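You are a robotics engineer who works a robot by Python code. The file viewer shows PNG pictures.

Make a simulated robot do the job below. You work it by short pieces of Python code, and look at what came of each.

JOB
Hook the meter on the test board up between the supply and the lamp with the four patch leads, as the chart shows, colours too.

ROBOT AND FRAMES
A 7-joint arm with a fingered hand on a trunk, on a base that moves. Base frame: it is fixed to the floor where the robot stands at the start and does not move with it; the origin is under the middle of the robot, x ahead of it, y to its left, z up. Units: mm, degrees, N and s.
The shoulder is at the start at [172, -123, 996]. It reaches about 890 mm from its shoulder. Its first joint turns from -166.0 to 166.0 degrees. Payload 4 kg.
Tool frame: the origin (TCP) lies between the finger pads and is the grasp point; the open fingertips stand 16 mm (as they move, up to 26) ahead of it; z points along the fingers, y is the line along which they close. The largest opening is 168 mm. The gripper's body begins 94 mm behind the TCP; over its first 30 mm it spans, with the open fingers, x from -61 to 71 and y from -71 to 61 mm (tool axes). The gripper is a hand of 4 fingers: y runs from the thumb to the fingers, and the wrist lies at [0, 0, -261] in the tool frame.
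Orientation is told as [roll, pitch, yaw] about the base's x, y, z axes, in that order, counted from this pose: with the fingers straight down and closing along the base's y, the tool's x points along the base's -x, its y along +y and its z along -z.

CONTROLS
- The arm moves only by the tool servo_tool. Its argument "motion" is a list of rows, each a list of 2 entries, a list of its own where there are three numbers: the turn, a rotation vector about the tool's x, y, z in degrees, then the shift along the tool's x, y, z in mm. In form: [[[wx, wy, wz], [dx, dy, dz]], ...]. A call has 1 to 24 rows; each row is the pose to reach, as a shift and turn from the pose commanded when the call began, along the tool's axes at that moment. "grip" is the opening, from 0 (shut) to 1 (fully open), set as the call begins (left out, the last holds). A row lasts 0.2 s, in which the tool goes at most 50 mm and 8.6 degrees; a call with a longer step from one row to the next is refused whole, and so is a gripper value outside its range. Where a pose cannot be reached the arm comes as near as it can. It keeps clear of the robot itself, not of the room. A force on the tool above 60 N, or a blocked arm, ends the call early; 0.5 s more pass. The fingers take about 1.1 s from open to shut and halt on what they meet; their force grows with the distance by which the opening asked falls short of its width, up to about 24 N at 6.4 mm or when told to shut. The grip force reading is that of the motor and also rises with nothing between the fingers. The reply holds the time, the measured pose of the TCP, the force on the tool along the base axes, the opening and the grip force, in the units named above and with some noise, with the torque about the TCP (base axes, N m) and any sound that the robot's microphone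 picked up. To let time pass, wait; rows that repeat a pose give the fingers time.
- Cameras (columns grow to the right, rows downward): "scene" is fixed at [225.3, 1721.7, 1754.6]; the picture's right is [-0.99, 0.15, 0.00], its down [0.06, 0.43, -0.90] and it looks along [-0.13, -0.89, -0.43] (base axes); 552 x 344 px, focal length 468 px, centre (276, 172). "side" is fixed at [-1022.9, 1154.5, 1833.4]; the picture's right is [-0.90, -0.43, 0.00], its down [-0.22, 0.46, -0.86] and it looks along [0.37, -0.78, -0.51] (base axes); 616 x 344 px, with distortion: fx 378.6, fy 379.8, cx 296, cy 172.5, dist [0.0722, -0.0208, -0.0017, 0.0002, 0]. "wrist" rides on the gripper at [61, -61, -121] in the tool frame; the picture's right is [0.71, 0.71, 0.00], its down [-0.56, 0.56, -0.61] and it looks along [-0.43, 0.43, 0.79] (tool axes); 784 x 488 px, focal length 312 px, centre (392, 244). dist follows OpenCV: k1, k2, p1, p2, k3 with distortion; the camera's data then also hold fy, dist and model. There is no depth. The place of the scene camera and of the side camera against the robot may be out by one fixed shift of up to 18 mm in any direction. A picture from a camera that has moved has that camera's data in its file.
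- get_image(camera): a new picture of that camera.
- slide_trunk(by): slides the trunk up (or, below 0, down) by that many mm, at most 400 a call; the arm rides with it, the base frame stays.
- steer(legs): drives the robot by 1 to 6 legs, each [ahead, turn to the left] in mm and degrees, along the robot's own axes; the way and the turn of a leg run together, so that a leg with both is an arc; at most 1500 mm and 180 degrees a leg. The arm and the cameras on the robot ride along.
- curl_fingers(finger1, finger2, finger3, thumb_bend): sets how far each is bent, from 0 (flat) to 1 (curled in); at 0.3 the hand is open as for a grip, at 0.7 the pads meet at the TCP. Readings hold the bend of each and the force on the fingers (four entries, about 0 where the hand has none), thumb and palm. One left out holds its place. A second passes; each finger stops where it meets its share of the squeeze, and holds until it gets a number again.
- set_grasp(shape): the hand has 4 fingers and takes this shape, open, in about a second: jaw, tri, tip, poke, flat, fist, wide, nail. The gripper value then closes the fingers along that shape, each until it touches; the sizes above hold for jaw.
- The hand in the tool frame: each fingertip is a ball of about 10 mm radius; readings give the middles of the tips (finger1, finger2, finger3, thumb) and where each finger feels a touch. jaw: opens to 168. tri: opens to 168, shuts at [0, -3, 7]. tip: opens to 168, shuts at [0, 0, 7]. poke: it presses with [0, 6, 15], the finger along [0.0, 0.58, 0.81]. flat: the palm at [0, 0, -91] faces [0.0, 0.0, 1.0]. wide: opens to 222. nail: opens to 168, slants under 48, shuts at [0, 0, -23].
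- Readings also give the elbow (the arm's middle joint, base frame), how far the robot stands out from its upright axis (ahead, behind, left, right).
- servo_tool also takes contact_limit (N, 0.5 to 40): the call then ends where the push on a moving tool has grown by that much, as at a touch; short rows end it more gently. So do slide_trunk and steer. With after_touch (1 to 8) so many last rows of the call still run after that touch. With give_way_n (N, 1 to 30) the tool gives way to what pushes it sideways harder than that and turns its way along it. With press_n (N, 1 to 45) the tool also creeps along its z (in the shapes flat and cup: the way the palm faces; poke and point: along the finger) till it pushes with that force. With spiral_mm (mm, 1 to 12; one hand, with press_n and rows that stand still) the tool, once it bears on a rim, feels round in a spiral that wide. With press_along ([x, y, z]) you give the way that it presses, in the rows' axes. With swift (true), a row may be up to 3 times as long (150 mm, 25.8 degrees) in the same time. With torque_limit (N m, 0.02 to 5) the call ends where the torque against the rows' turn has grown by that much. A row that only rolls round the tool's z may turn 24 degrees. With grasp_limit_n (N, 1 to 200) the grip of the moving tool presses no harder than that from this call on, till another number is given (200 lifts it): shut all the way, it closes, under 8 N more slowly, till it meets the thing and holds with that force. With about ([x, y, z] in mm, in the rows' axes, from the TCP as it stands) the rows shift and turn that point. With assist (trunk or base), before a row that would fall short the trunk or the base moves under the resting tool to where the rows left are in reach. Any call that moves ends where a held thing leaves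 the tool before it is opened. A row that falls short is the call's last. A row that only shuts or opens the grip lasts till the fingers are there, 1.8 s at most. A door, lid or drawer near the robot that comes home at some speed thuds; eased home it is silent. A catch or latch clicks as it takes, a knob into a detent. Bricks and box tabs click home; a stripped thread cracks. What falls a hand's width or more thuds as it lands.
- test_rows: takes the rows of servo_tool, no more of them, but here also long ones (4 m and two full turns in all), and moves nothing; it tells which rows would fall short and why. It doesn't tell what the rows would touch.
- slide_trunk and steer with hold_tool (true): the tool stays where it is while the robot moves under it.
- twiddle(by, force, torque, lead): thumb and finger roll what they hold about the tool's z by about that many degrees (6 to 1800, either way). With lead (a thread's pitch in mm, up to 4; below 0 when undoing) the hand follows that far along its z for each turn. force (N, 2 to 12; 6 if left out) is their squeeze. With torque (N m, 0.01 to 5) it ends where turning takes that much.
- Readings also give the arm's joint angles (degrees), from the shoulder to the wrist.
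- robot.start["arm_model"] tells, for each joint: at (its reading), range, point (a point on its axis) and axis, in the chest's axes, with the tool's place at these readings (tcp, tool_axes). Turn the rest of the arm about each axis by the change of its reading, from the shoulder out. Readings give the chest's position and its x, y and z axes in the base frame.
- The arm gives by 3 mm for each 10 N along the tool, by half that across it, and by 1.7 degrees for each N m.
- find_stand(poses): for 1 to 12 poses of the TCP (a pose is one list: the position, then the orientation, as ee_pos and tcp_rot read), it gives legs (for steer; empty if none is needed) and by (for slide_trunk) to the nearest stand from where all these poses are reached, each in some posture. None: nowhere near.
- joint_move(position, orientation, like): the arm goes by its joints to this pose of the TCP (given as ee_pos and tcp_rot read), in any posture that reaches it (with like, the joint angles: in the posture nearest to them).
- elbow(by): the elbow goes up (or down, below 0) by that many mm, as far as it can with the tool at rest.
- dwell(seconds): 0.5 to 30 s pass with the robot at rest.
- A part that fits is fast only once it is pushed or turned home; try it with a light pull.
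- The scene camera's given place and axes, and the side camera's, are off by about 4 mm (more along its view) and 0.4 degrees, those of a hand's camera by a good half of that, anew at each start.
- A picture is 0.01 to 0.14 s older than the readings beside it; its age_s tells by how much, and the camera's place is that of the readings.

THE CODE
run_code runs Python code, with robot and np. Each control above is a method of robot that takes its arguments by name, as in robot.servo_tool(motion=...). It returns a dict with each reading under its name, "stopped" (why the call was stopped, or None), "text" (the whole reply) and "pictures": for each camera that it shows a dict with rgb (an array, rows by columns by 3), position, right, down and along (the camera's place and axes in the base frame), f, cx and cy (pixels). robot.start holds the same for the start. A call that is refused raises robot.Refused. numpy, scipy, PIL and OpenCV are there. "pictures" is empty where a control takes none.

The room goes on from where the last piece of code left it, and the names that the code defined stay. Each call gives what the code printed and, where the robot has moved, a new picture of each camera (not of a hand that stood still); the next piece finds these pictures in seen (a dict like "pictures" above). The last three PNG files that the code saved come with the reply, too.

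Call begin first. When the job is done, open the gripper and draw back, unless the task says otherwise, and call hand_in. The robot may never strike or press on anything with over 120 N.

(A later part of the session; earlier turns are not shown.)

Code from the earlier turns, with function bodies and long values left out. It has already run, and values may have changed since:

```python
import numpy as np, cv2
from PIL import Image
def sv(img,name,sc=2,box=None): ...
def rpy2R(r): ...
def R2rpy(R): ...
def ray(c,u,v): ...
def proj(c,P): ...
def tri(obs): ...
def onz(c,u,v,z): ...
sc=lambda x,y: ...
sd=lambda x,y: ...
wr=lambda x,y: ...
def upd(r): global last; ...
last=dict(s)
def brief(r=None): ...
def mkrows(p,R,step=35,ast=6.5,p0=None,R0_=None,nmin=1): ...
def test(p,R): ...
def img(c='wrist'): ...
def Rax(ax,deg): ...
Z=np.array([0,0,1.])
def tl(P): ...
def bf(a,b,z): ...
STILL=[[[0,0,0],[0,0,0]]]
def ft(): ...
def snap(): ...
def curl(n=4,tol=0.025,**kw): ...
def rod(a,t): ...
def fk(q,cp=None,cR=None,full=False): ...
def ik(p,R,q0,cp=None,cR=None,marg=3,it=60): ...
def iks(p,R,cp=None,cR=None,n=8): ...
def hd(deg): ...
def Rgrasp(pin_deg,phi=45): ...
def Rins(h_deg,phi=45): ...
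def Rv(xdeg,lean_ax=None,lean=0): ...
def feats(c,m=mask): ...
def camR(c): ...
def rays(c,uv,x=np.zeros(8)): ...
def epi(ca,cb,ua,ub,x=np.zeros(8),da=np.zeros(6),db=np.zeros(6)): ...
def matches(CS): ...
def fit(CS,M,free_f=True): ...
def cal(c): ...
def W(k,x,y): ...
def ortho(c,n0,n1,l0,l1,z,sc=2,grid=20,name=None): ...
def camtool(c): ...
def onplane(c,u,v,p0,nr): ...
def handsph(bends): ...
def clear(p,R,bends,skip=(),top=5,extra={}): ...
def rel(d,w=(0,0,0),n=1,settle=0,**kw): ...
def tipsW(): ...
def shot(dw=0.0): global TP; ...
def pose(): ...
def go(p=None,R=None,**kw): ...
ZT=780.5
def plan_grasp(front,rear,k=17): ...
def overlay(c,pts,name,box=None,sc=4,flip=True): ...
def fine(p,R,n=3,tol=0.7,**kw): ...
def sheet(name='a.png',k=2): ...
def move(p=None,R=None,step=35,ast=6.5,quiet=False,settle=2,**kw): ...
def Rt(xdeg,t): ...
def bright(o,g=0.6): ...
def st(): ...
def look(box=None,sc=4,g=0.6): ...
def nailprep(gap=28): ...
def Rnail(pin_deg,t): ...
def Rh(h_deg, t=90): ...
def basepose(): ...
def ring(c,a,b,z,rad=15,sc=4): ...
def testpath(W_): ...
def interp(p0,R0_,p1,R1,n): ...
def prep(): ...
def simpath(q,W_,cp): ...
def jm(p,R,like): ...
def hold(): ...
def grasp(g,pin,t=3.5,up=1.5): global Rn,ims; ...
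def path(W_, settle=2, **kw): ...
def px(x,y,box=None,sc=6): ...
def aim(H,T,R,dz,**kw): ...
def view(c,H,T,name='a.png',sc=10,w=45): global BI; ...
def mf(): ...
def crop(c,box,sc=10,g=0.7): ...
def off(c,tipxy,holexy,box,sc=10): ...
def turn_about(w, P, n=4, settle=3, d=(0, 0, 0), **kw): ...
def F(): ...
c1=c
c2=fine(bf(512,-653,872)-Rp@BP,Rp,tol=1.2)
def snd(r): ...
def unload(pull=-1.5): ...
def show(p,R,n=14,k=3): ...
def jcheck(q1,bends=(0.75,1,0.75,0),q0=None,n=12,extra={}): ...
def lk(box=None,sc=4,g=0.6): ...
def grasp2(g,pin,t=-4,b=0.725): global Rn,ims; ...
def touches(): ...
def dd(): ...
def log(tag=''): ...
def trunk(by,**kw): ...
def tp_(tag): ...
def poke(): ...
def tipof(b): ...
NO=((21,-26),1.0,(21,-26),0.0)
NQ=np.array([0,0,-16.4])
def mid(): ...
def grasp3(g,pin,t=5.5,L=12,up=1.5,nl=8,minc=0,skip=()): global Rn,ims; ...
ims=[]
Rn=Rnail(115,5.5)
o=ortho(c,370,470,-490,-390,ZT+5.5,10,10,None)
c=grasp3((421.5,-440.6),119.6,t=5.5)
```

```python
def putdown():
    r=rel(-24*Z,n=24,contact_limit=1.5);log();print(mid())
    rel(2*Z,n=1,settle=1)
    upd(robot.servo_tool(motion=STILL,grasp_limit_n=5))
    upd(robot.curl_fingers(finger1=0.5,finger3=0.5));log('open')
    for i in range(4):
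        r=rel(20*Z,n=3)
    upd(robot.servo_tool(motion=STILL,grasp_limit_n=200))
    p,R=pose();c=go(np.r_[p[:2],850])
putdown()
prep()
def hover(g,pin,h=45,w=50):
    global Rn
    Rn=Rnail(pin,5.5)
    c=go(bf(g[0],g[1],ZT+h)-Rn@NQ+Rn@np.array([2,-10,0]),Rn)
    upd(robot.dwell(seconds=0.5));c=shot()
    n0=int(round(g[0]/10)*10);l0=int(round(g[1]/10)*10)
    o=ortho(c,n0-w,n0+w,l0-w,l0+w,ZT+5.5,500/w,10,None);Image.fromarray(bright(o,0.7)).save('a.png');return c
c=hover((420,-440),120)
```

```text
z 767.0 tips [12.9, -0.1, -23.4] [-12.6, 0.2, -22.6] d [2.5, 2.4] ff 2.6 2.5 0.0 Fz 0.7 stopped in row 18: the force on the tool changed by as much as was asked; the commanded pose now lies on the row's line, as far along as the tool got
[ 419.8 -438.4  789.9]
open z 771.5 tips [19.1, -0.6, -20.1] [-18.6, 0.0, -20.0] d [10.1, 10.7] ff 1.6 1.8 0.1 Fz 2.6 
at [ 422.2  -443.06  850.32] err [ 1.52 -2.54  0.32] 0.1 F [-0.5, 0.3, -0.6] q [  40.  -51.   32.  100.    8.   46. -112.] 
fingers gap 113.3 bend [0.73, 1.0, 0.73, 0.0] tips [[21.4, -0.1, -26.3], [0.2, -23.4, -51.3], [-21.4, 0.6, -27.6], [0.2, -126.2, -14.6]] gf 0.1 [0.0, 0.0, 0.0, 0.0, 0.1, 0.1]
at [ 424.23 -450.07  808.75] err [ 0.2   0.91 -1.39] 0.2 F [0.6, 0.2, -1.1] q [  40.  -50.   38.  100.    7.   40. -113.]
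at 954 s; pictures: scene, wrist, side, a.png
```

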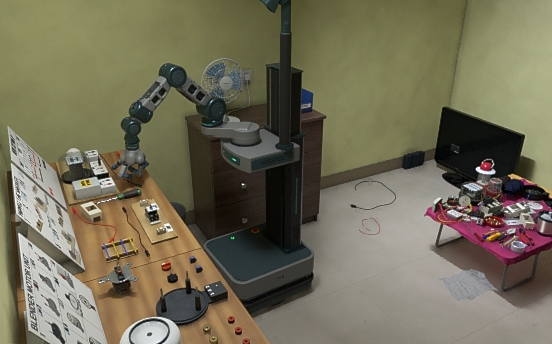

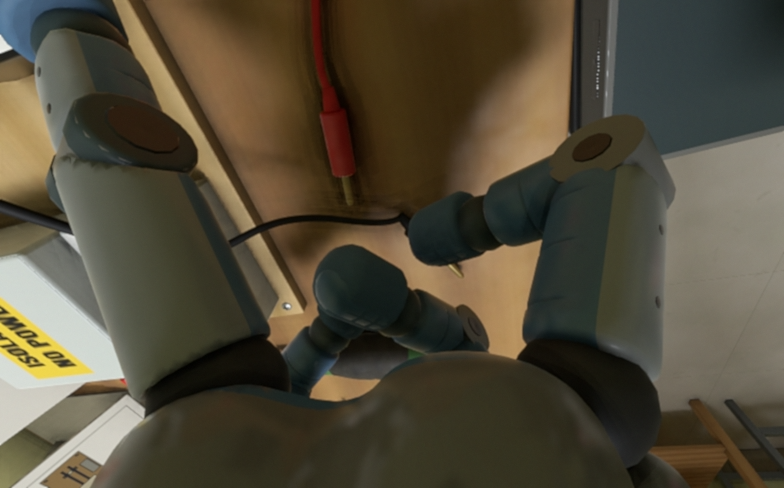

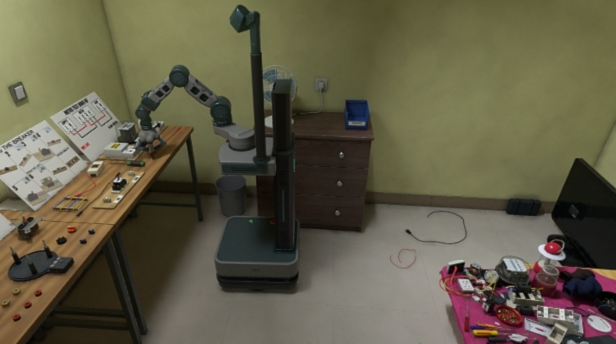

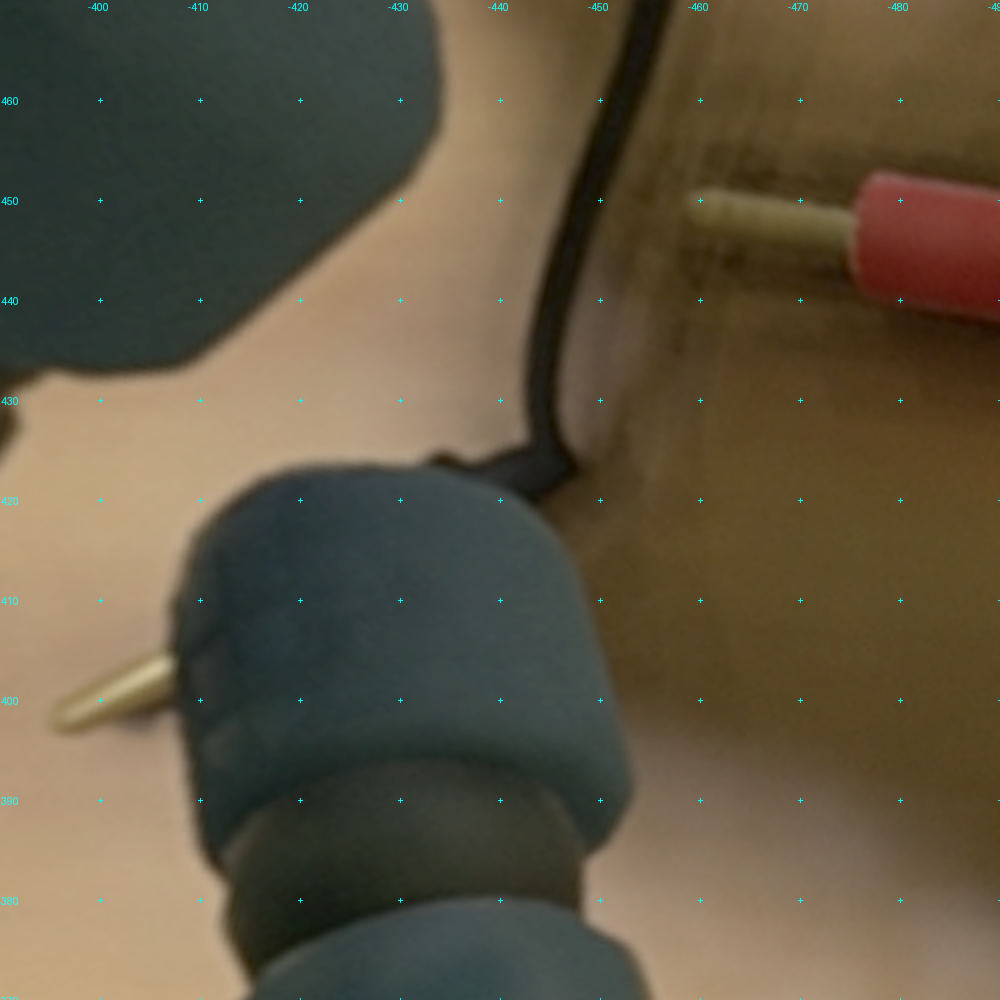

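```python
BC=np.array([0,0,-26.3])
def seat(S,pin,t=5.5,back=6.8,minc=0,skip=()):
    # bring the open nails down round the relief; S = shoulder (n,l)
    global ims,Rn
    Rn=Rnail(pin,t);G=bf(S[0],S[1],0)-back*hd(pin)
    cl=clear(G+(ZT+9.6)*Z-Rn@BC,Rn,NO,skip=('table',)+tuple(skip),top=3);print(cl)
    assert cl[0][0]>=minc
    c=go(G+(ZT+55)*Z-Rn@BC,Rn,quiet=True)
    c=fine(G+(ZT+28)*Z-Rn@BC,Rn,tol=1.2,n=2)
    trunk(-14,contact_limit=2);assert not last['stopped']
    for k in range(4):
        c=shot();e=G-(c['tp']+c['tR']@BC);h=-e[2]-ZT;e[2]=0
        print('e along,across',round(e@hd(pin),1),round(e@hd(pin+90),1),'h',round(h,1))
        if abs(e@hd(pin))<0.9 and abs(e@hd(pin+90))<2 or k==3:break
        rel(e+max(0,14-h)*Z,n=1,settle=2)
    ims=[]
    r=trunk(-10,contact_limit=2);log('down');c=lk()
    e=G-(c['tp']+c['tR']@BC);print('e along,across',round(e@hd(pin),1),round(e@hd(pin+90),1),'mid',mid(),'thumb',tipsW()[3].round(1))
    assert r['stopped'] and mid()[2]<792.3
    return e@hd(pin)
def pinch(L=12,up=1.5,nl=8):
    trunk(up)
    upd(robot.servo_tool(motion=STILL,grasp_limit_n=L))
    upd(robot.curl_fingers(finger1=1.0,finger3=1.0))
    upd(robot.dwell(seconds=1.6));log('closed');c=lk()
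    for i in range(nl):
        trunk(1.2)
        if i%3==2:log(i)
        if last['stopped']:break
    log('up');c=lk()
    if hold()>0.8:
        rel(24*Z,n=12,settle=3);log('up2');c=lk()
    sheet(k=2);return c
e=seat((420,-437.2),118.5)
if abs(e)<1.6:c=pinch()
else:sheet(k=1)
```

```text
[(10.3, 'board', 'f4tip'), (13.9, 'supT', 'f3dist1.0'), (21.4, 'metT', 'f4tip')]
at [ 423.79 -445.83  782.7 ] err [-0.66 -0.44  0.38] F [1.0, 0.7, -0.5] q [  40.  -49.   42.  100.    6.   36. -110.] 
e along,across -0.5 -0.9 h 13.9
down z 763.8 tips [21.5, 0.4, -27.8] [-19.6, 0.4, -26.5] d [None, None] ff 0.1 0.1 0.0 Fz 1.5 the force on the tool changed by as much as was asked; the commanded pose is now the measured one
  tips [[21.5, 0.4, -27.8], [0.1, -22.9, -53.0], [-19.6, 0.4, -26.5], [0.2, -126.2, -14.6]] ff [0.1, 0.8, 0.1, 0.0, 0.0] gf 0.5 F [0.1, 0.1, 1.5] None 
  touch [-, [-0.4, 35.2, -31.1], -, -]
e along,across -1.4 -1.5 mid [ 420.2 -442.7  789.8] thumb [ 481.2 -554.3  788.8]
closed z 768.2 tips [10.1, -0.4, -22.1] [-9.2, 0.1, -22.0] d [4.6, 4.7] ff 6.7 6.4 0.0 Fz 6.6 
  tips [[10.1, -0.4, -22.1], [-0.2, -24.2, -51.0], [-9.2, 0.1, -22.0], [0.2, -126.2, -14.6]] ff [6.7, 0.0, 6.4, 0.1, 0.0] gf 6.1 F [0.9, 0.0, 6.6] [-0.13, -0.34, 7.0] 
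  touch [[4.4, 4.1, -17.5], -, [-2.9, 3.3, -17.3], -]
2 z 769.2 tips [10.0, 0.2, -21.6] [-9.4, 0.2, -21.1] d [3.2, 4.9] ff 3.0 3.4 0.0 Fz 2.1 
5 z 772.3 tips [10.0, 0.2, -21.6] [-9.1, -0.7, -19.8] d [4.3, 2.8] ff 1.6 1.6 0.0 Fz 0.2 
up z 775.3 tips [10.0, 0.2, -21.6] [-9.1, -0.7, -19.8] d [5.4, 3.6] ff 1.4 1.5 0.0 Fz 0.5 
  tips [[10.0, 0.2, -21.6], [-0.2, -24.2, -51.0], [-9.1, -0.7, -19.8], [0.2, -126.2, -14.6]] ff [1.4, 0.0, 1.5, 0.1, 0.0] gf 0.9 F [0.1, 0.7, 0.5] None 
  touch [[3.8, 2.5, -16.2], -, [-2.9, 2.2, -16.2], -]
up2 z 798.2 tips [10.0, 0.2, -21.6] [-9.1, -0.7, -19.8] d [6.3, 4.8] ff 1.1 1.2 0.1 Fz -0.2 
  tips [[10.0, 0.2, -21.6], [-0.2, -24.2, -51.0], [-9.1, -0.7, -19.8], [0.2, -126.2, -14.6]] ff [1.1, 0.0, 1.2, 0.0, 0.1] gf 1.3 F [-0.3, 0.9, -0.2] [0.24, -0.04, -0.22] 
  touch [[3.9, 0.1, -15.3], -, [-2.2, 1.7, -15.0], -]
at 970 s; pictures: scene, wrist, side, a.png
```

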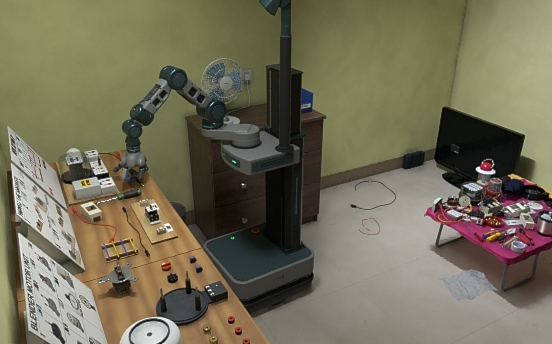

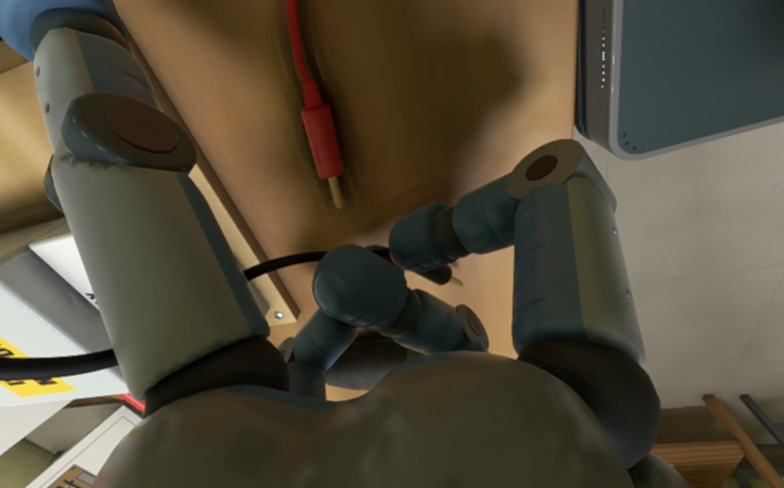

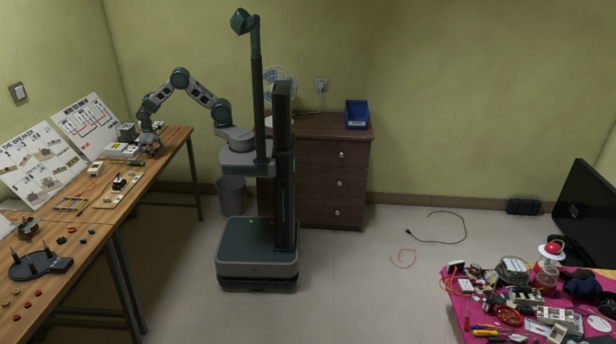

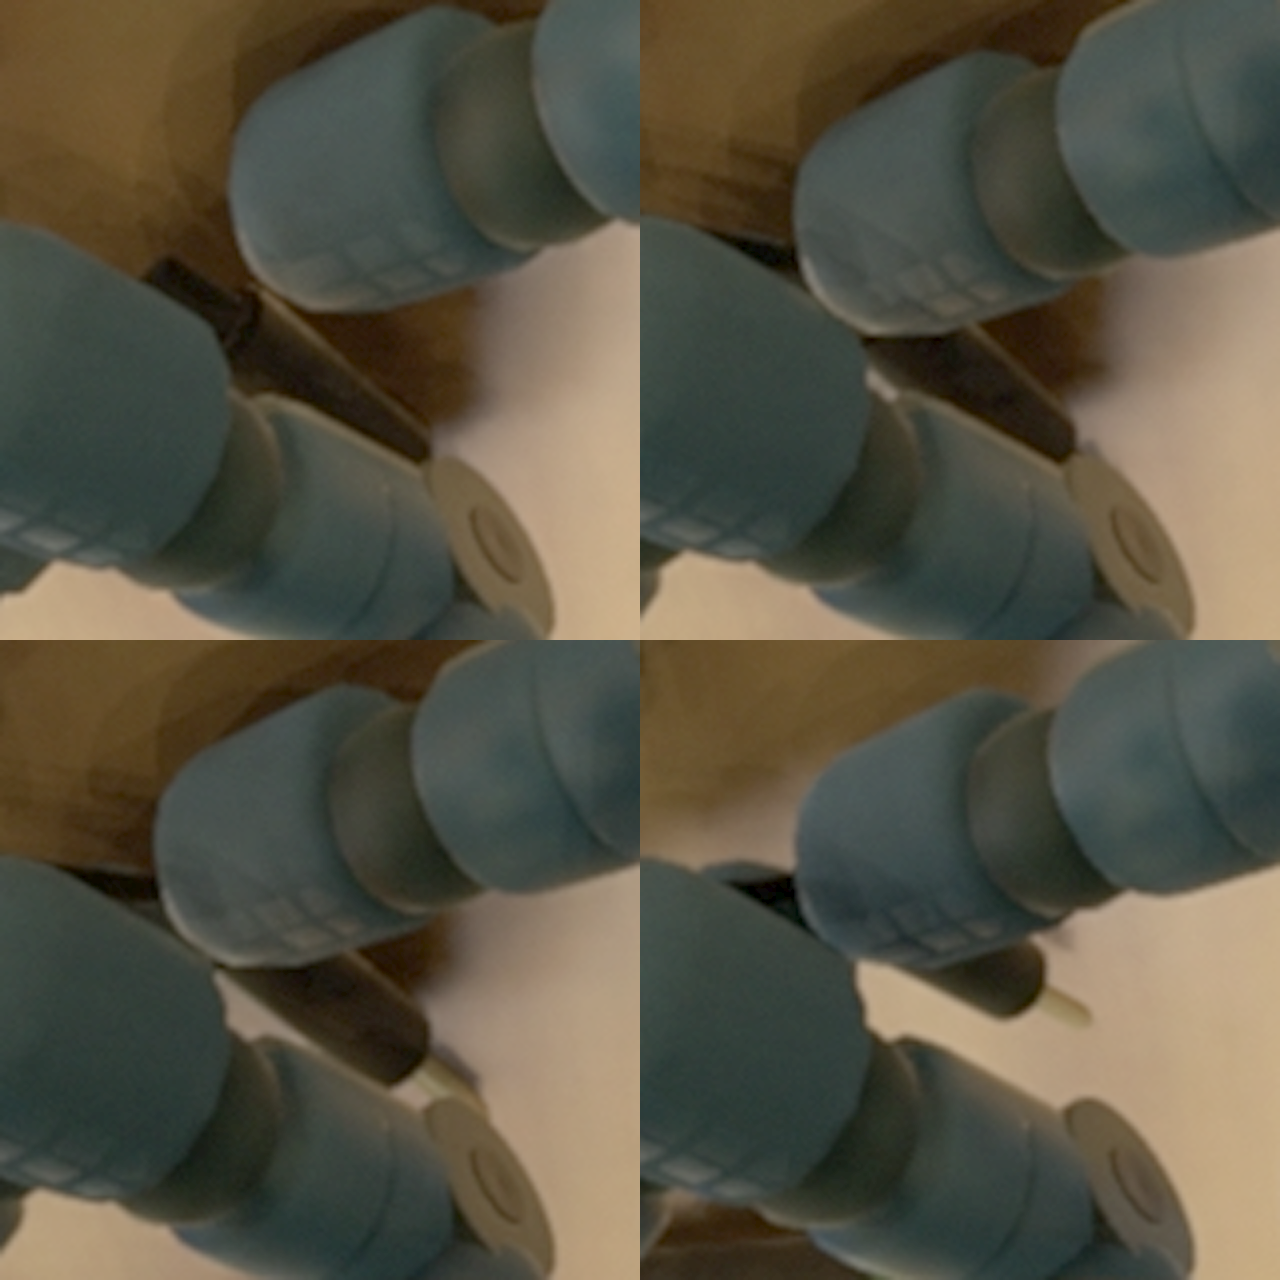

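```python
def views(name='b.png'):
    s=img('scene')['rgb'];d_=img('side')['rgb']
    A=cv2.resize(np.ascontiguousarray(s[115:215,55:185]),None,fx=7,fy=7,interpolation=cv2.INTER_CUBIC)
    B=cv2.resize(np.ascontiguousarray(d_[90:190,90:220]),None,fx=7,fy=7,interpolation=cv2.INTER_CUBIC)
    Image.fromarray(np.hstack([A,B])).save(name)
def safe(W_,step=5,lim=2.5,k=2):
    for i in range(0,len(W_),k):
        c=path(W_[i:i+k],step=step,settle=3);f=F()
        print('   F',f,'hold',hold(),dd())
        if hold()<0.5 or np.linalg.norm(f)>lim or last['stopped']:print('HALT');return False
    return True
p1,R1=pose()
pa=bf(425,-450,855)
W_=interp(p1,R1,pa,R1,2)+interp(pa,R1,bf(440,-460,880),Rnail(120,40),4)
print(testpath(W_))
safe(W_);c=shot();sv(bright(c['rgb'],0.75),'a.png',2);views()
```

```text
every row is in reach
at [ 425.06 -448.89  855.02] err [0.06 1.11 0.02] 0.1 q [  41.  -50.   31.   99.    7.   48. -112.] hold 0.9 chest 1061.9
   F [-0.2 -0.   0.2] hold 0.9 [6.4, 4.4]
at [ 430.63 -456.17  867.91] err [-1.87 -1.17  0.41] 0.3 q [  36.  -58.   28.  106.   30.   40. -115.] hold 0.9 chest 1061.9
   F [ 0.1 -0.2 -0. ] hold 0.9 [5.3, 5.3]
at [ 440.21 -458.91  881.33] err [0.21 1.09 1.33] 0.3 q [  30.  -62.   32.  109.   48.   31. -114.] hold 0.8 chest 1061.9
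   F [ 0.  -0.2  0. ] hold 0.8 [6.3, 5.0]
at 976 s; pictures: scene, wrist, side, a.png, b.png
```

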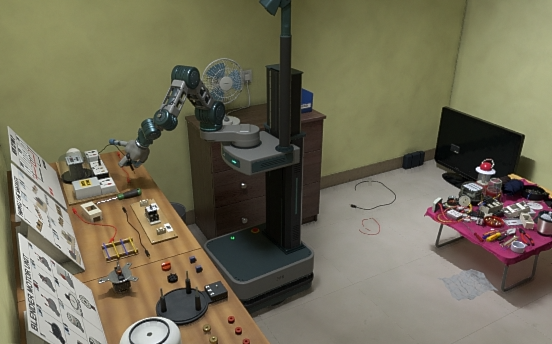

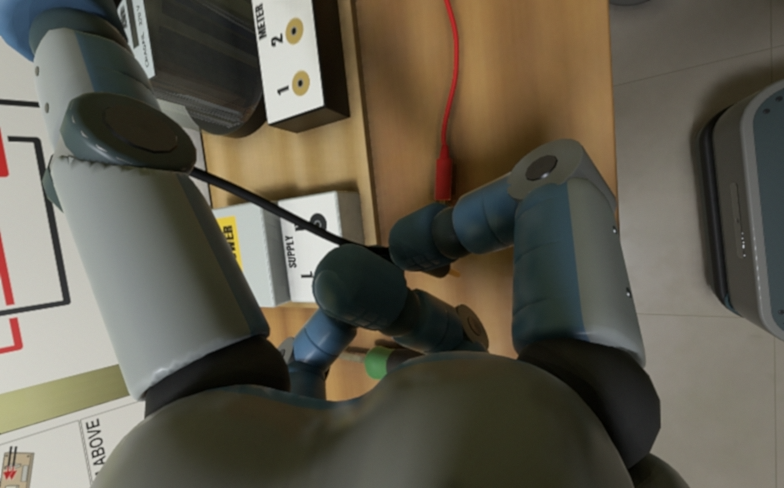

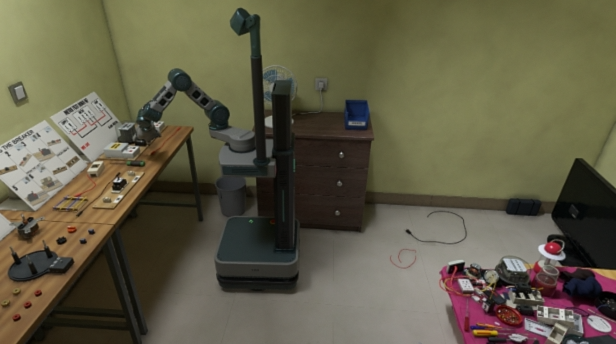

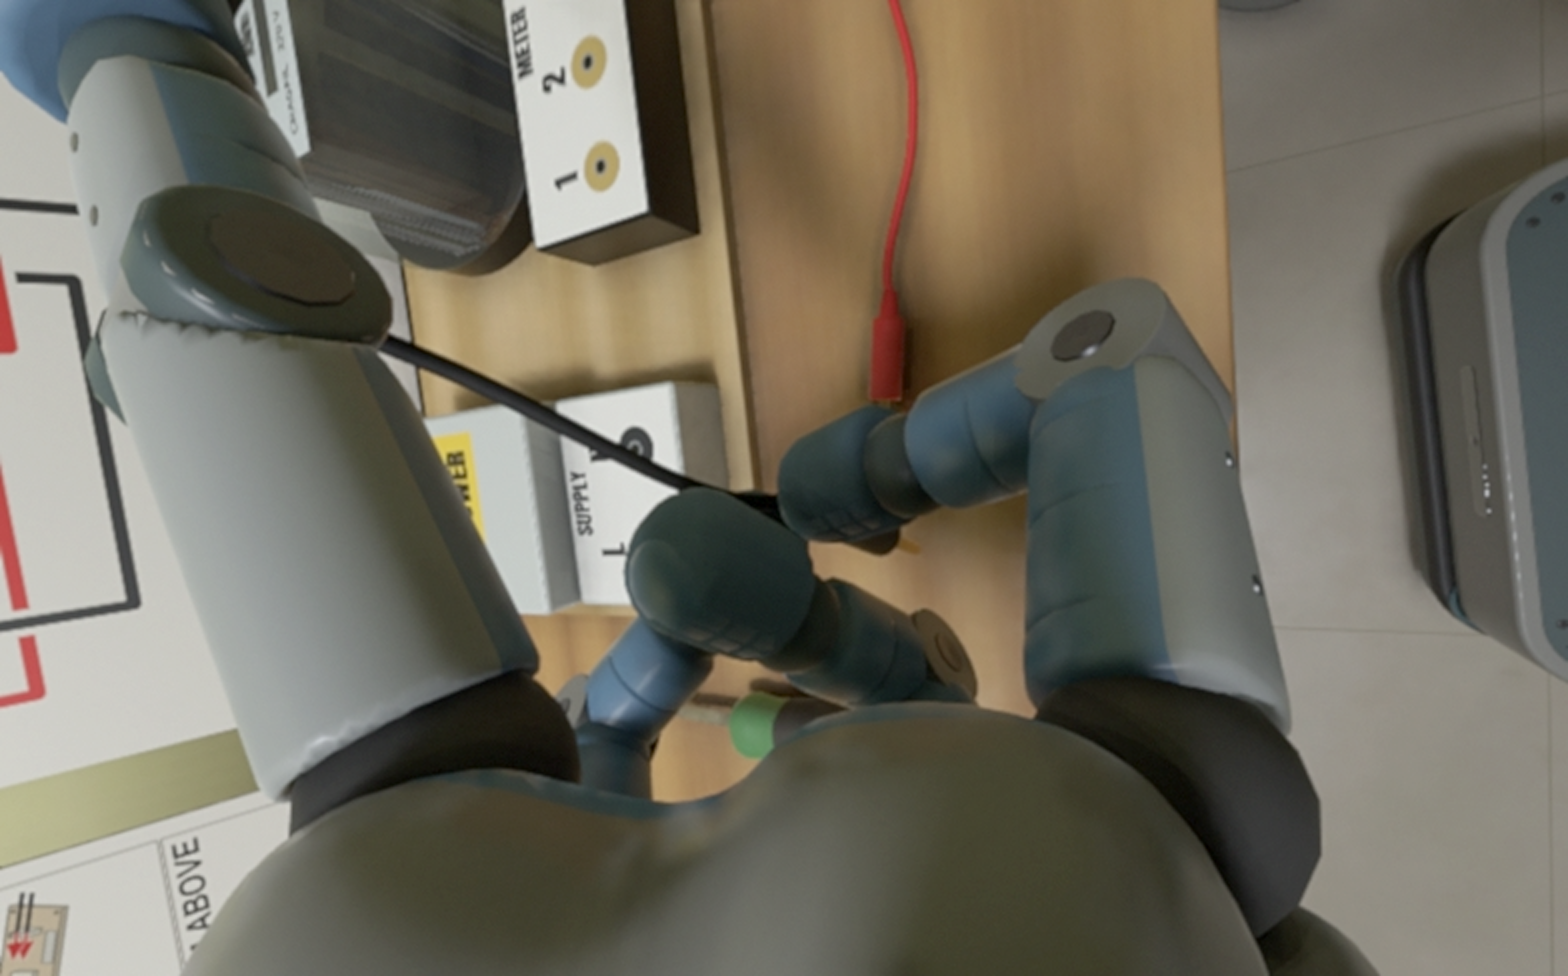

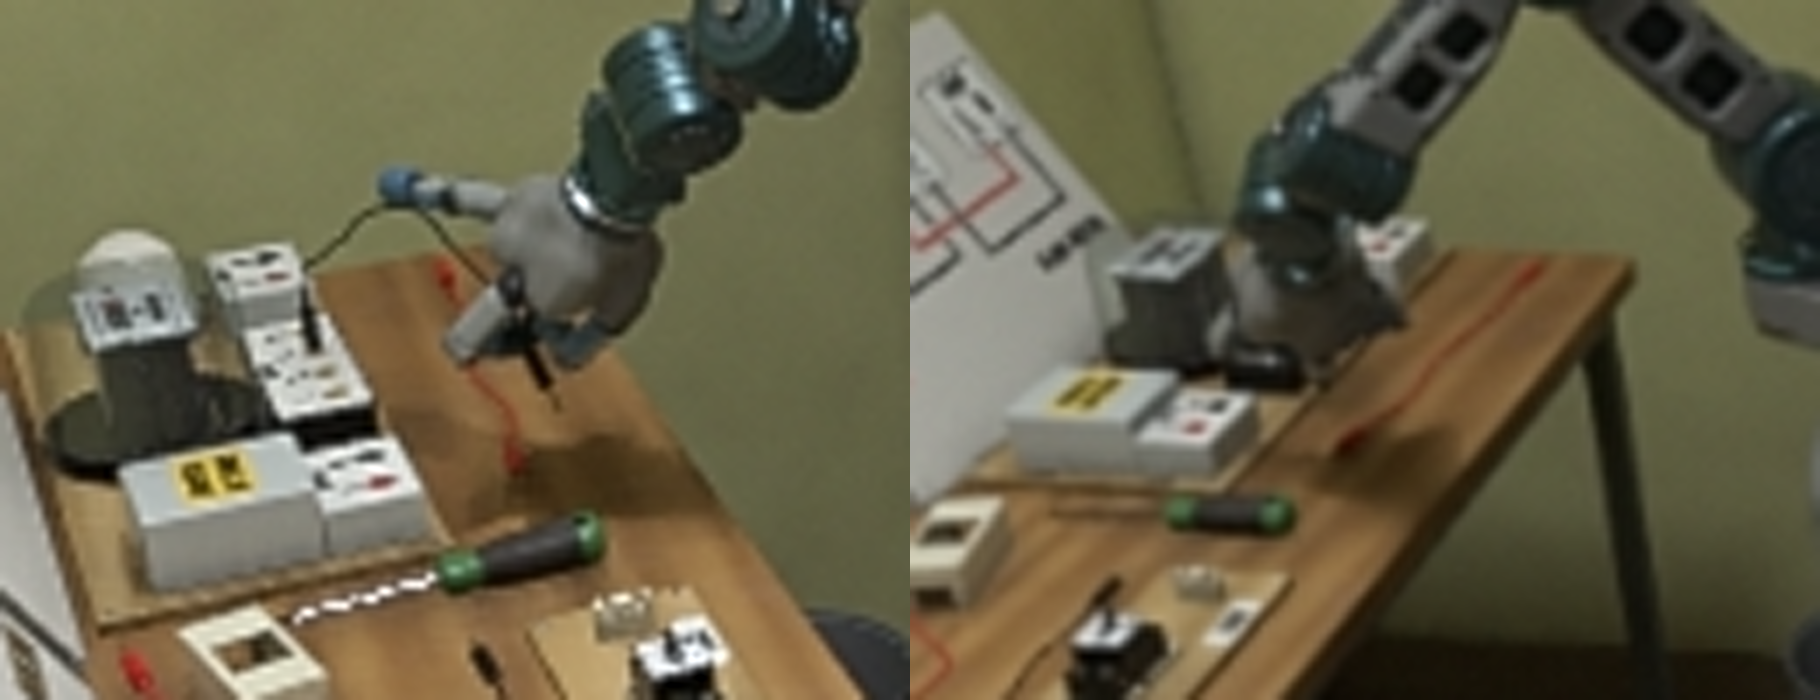

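```python
ims=[];lk()
upd(robot.servo_tool(motion=STILL*5,grasp_limit_n=15));log('L15');lk()
p1,R1=pose()
pb=bf(455,-465,890)
W_=interp(p1,R1,pb,Rnail(135,60),4)+interp(pb,Rnail(135,60),bf(480,-470,895),Rh(-10,68),4)
print(testpath(W_+[(bf(552,-469,875),Rh(-10,68))]))
safe(W_[:4]);c=lk();sheet(k=3);views()
```

```text
tips [[10.0, 0.2, -21.6], [-0.2, -24.2, -51.0], [-8.0, 0.1, -20.2], [0.2, -126.2, -14.6]] ff [0.9, 0.1, 0.8, 0.0, 0.0] gf 1.2 F [-0.1, 0.1, -0.2] [0.1, -0.21, 0.02] 
  touch [[3.1, -1.5, -15.3], -, [-1.4, -1.0, -15.2], -]
L15 z 881.0 tips [8.7, 0.3, -22.2] [-8.0, 0.1, -20.2] d [None, None] ff 0.0 0.1 0.0 Fz -0.2 stopped in row 5: the held thing left the tool; the commanded pose is now the measured one
  tips [[8.7, 0.3, -22.2], [-0.2, -24.2, -51.0], [-8.0, 0.1, -20.2], [0.2, -126.2, -14.6]] ff [0.0, 0.1, 0.1, 0.0, 0.0] gf 0.0 F [-0.3, -0.7, -0.2] [-0.19, -0.35, 0.22] 
  touch 
every row is in reach
at [ 448.75 -462.37  885.38] err [ 1.09 -0.37 -0.3 ] 0.3 q [  29.  -67.   34.  115.   55.   20. -112.] hold 0.0 chest 1061.9
   F [-0.1 -0.2  0.1] hold 0.0 [None, None]
HALT
  tips [[8.7, 0.3, -22.2], [-0.2, -24.2, -51.0], [-8.0, 0.1, -20.2], [0.2, -126.2, -14.6]] ff [0.1, 0.1, 0.0, 0.1, 0.0] gf 0.0 F [0.5, -0.1, -0.2] [-0.05, -0.25, 0.1] 
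  touch
at 979 s; pictures: scene, wrist, side, a.png, b.png
```

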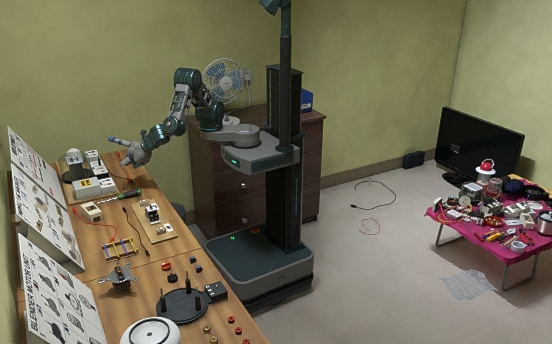

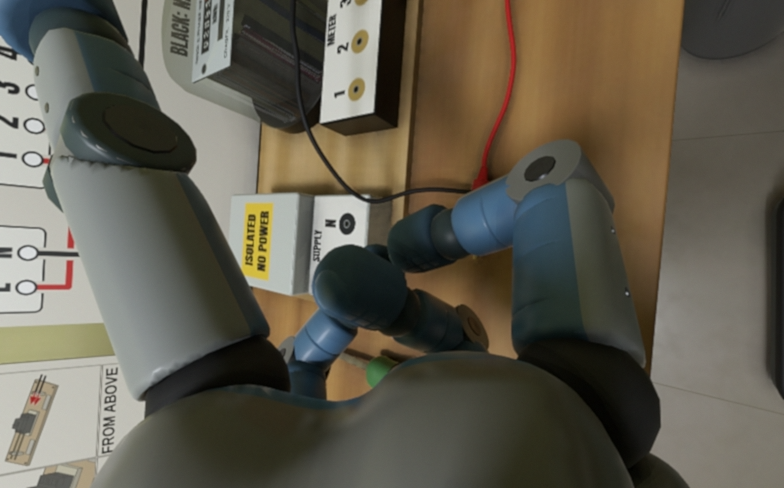

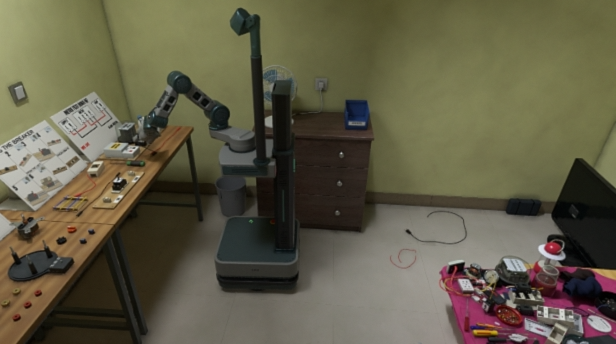

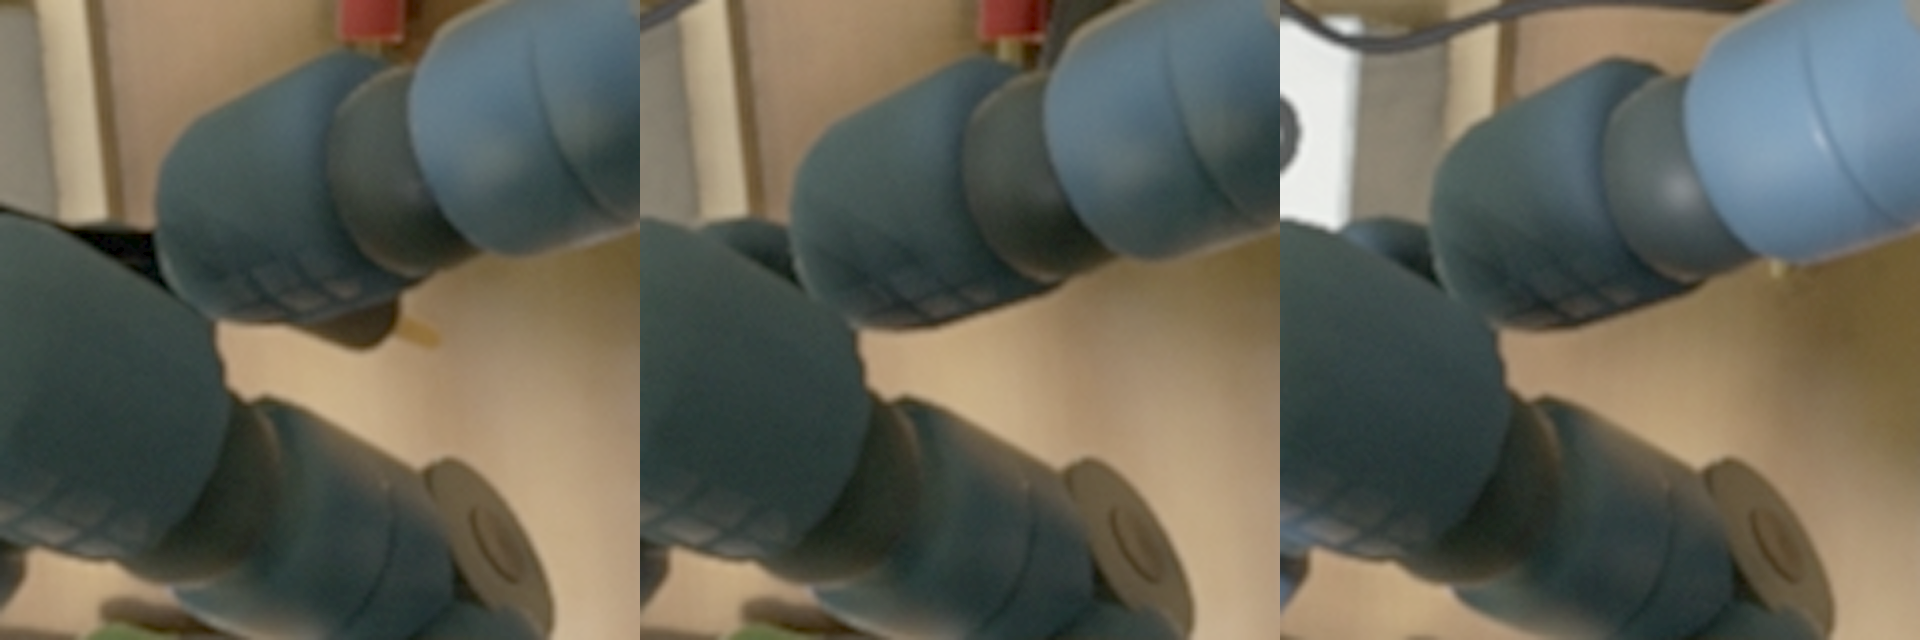

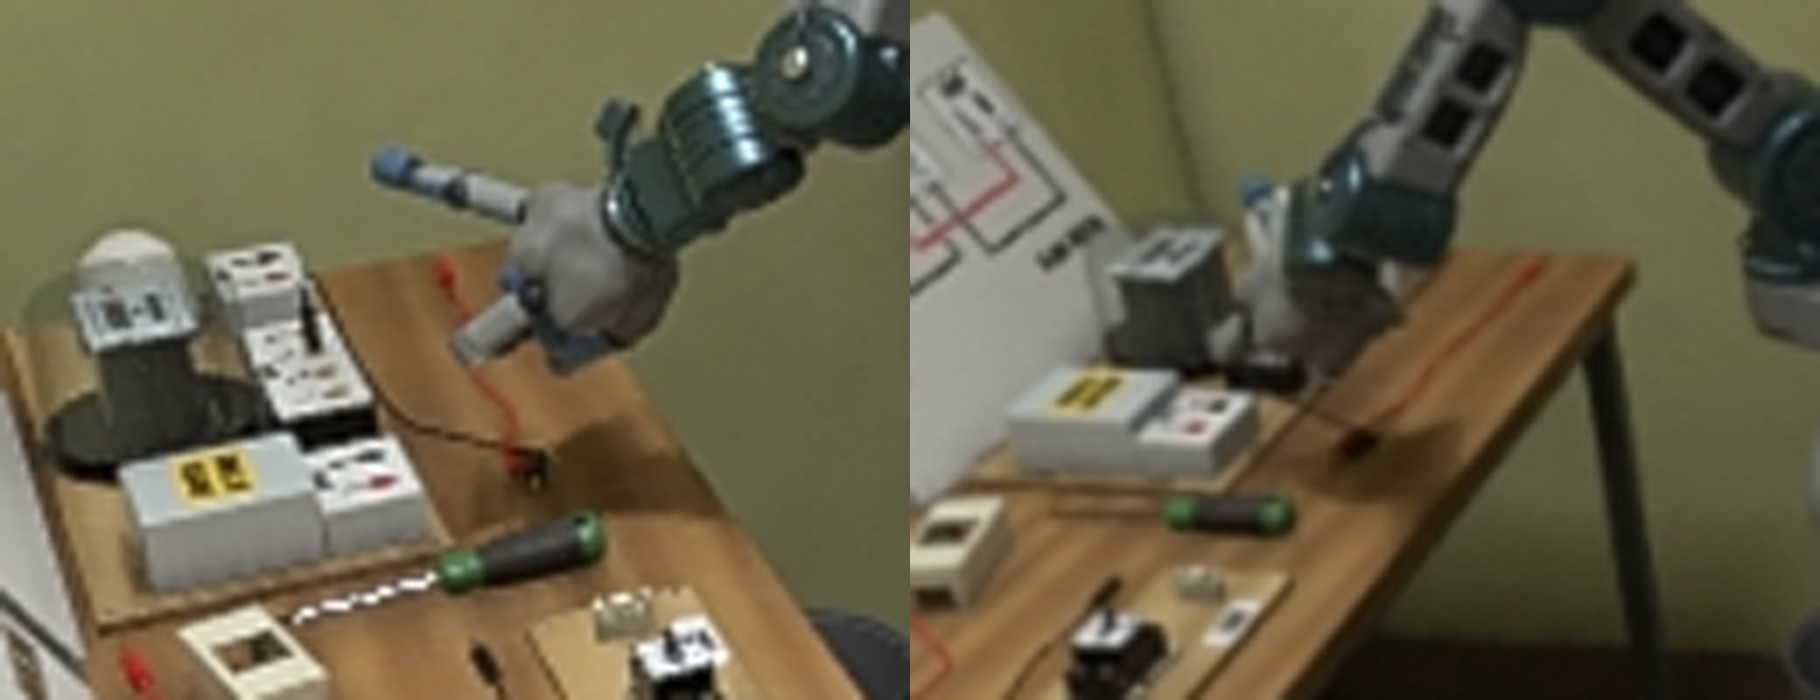

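```python
p1,R1=pose()
upd(robot.servo_tool(motion=STILL,grasp_limit_n=200))
Rn=Rnail(120,5)
c=path([(p1+40*Z,R1)]+interp(p1+40*Z,R1,bf(425,-465,920),Rn,5))
prep()
c=shot();cA=c
o=ortho(c,370,570,-600,-400,ZT+5.5,5,20,None);Image.fromarray(bright(o,0.7)).save('a.png')
```

```text
at [ 425.05 -466.55  919.9 ] err [ 0.05 -1.55 -0.1 ] 0.3 q [  39.  -46.   23.   96.    9.   59. -119.] hold 0.0 chest 1061.9
fingers gap 112.3 bend [0.73, 1.0, 0.73, 0.04] tips [[19.9, 0.0, -26.8], [0.2, -23.6, -52.7], [-21.5, 0.0, -25.6], [-0.4, -125.3, -13.7]] gf 0.0 [0.1, 0.0, 0.1, 0.0, 0.0, 0.1]
at 994 s; pictures: scene, wrist, side, a.png
```

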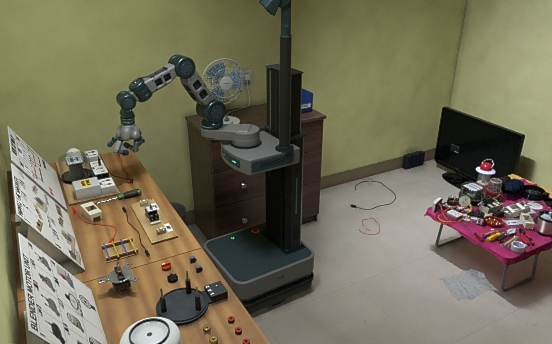

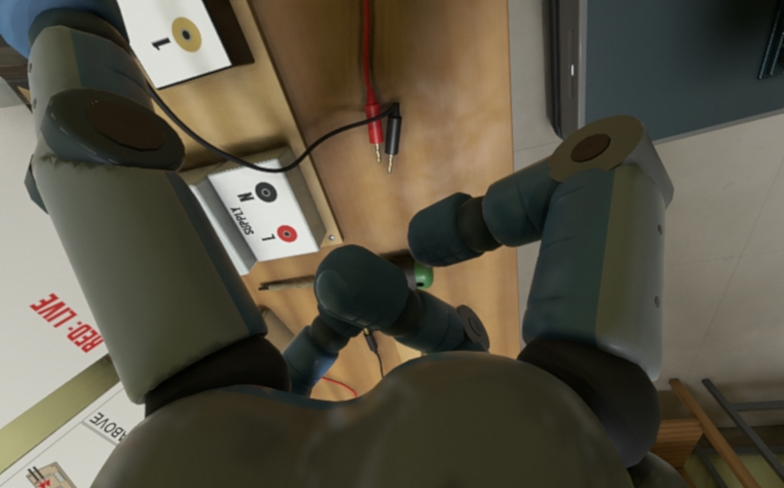

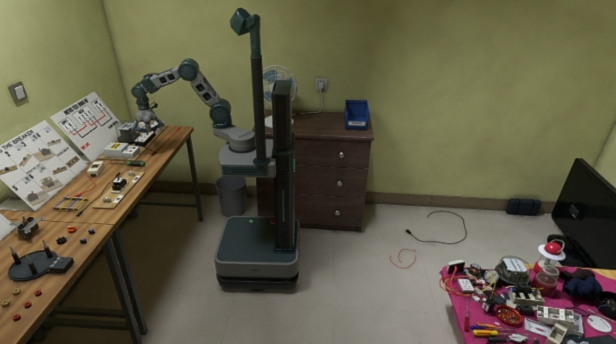

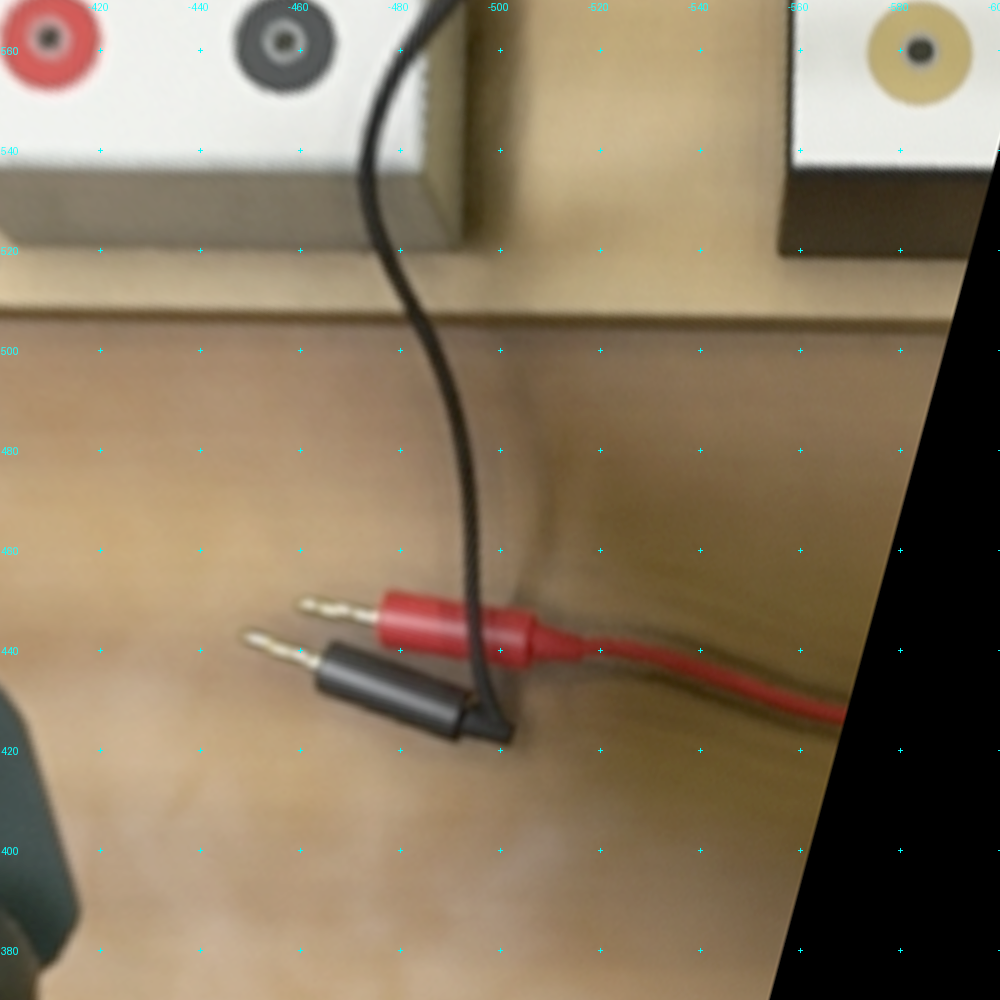

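```python
def fork(b=0.635):
    upd(robot.servo_tool(motion=STILL,grasp_limit_n=200))
    curl(finger1=0.58,finger3=0.58);curl(finger1=b,finger3=b,tol=0.01)
fork()
c1=go(bf(440,-520,890),Rnail(150,20));upd(robot.dwell(seconds=0.4));c1=shot()
c2=go(bf(440,-400,890),Rnail(150,20));upd(robot.dwell(seconds=0.4));c2=shot()
def darkline(c,n0,n1,l0,l1,z):
    return ortho(c,n0,n1,l0,l1,z,5,10,None)
Image.fromarray(np.vstack([np.hstack([bright(darkline(cc,410,530,-540,-440,z),0.7) for cc in (cA,c1,c2)]) for z in (795,815)])).save('a.png')
print([tl(cal(cc)['position']).round() for cc in (cA,c1,c2)])
```

```text
fingers gap 116.2 bend [0.58, 1.0, 0.58, 0.04] tips [[33.6, 0.0, 4.6], [0.2, -23.6, -52.7], [-35.0, -0.5, 4.9], [-0.4, -125.3, -13.7]] gf 0.0 [0.1, 0.1, 0.1, 0.1, 0.0, 0.0]
fingers gap 114.2 bend [0.63, 1.0, 0.63, 0.04] tips [[23.5, -0.1, 6.6], [0.2, -23.6, -52.7], [-24.3, 0.4, 7.3], [-0.4, -125.3, -13.7]] gf 0.0 [0.1, 0.1, 0.1, 0.0, 0.0, 0.1]
at [ 440.04 -516.33  888.96] err [ 0.04  3.67 -1.04] 0.1 F [0.1, -0.4, 0.9] q [  47.  -54.   21.  109.   15.   33. -150.] 
Traceback (most recent call last):
  File "code124", line 5, in <module>
    c1=go(bf(440,-520,890),Rnail(150,20));upd(robot.dwell(seconds=0.4));c1=shot()
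                                              ~~~~~~~~~~~^^^^^^^^^^^^^
Refused: 0.4 is not a number from 0.5 to 30
at 1000 s; pictures: scene, wrist, side
```

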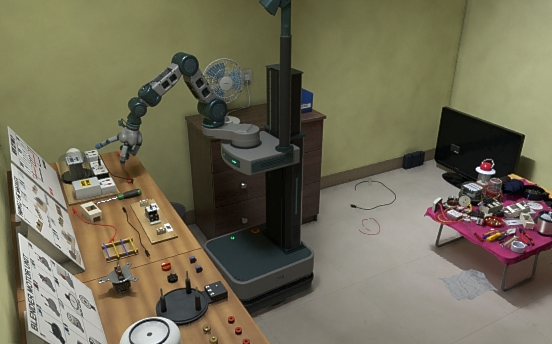

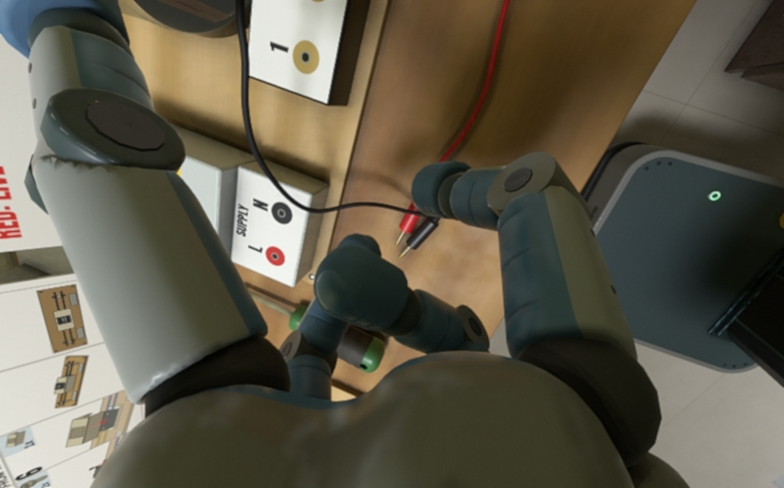

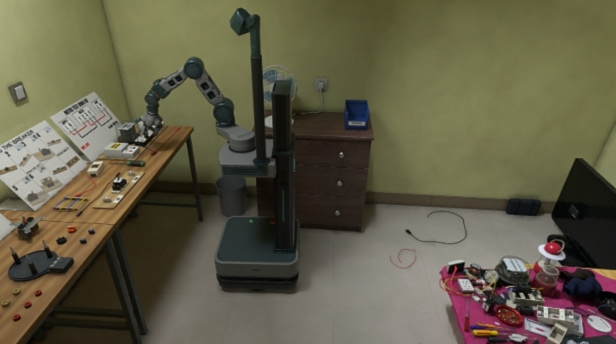

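```python
c1=shot(0.5)
c2=go(bf(440,-400,890),Rnail(150,20));c2=shot(0.5)
Image.fromarray(np.vstack([np.hstack([bright(ortho(cc,410,530,-540,-440,z,5,10,None),0.7) for cc in (cA,c1,c2)]) for z in (795,815)])).save('a.png')
print([tl(cal(cc)['position']).round() for cc in (cA,c1,c2)])
```

```text
at [ 440.34 -402.38  890.81] err [ 0.34 -2.38  0.81] 0.1 F [-0.1, 0.4, 0.3] q [  38.  -61.   23.  107.   20.   37. -139.] 
[array([ 399., -542., 1049.]), array([ 425., -578., 1027.]), array([ 426., -464., 1029.])]
at 1003 s; pictures: scene, wrist, side, a.png
```

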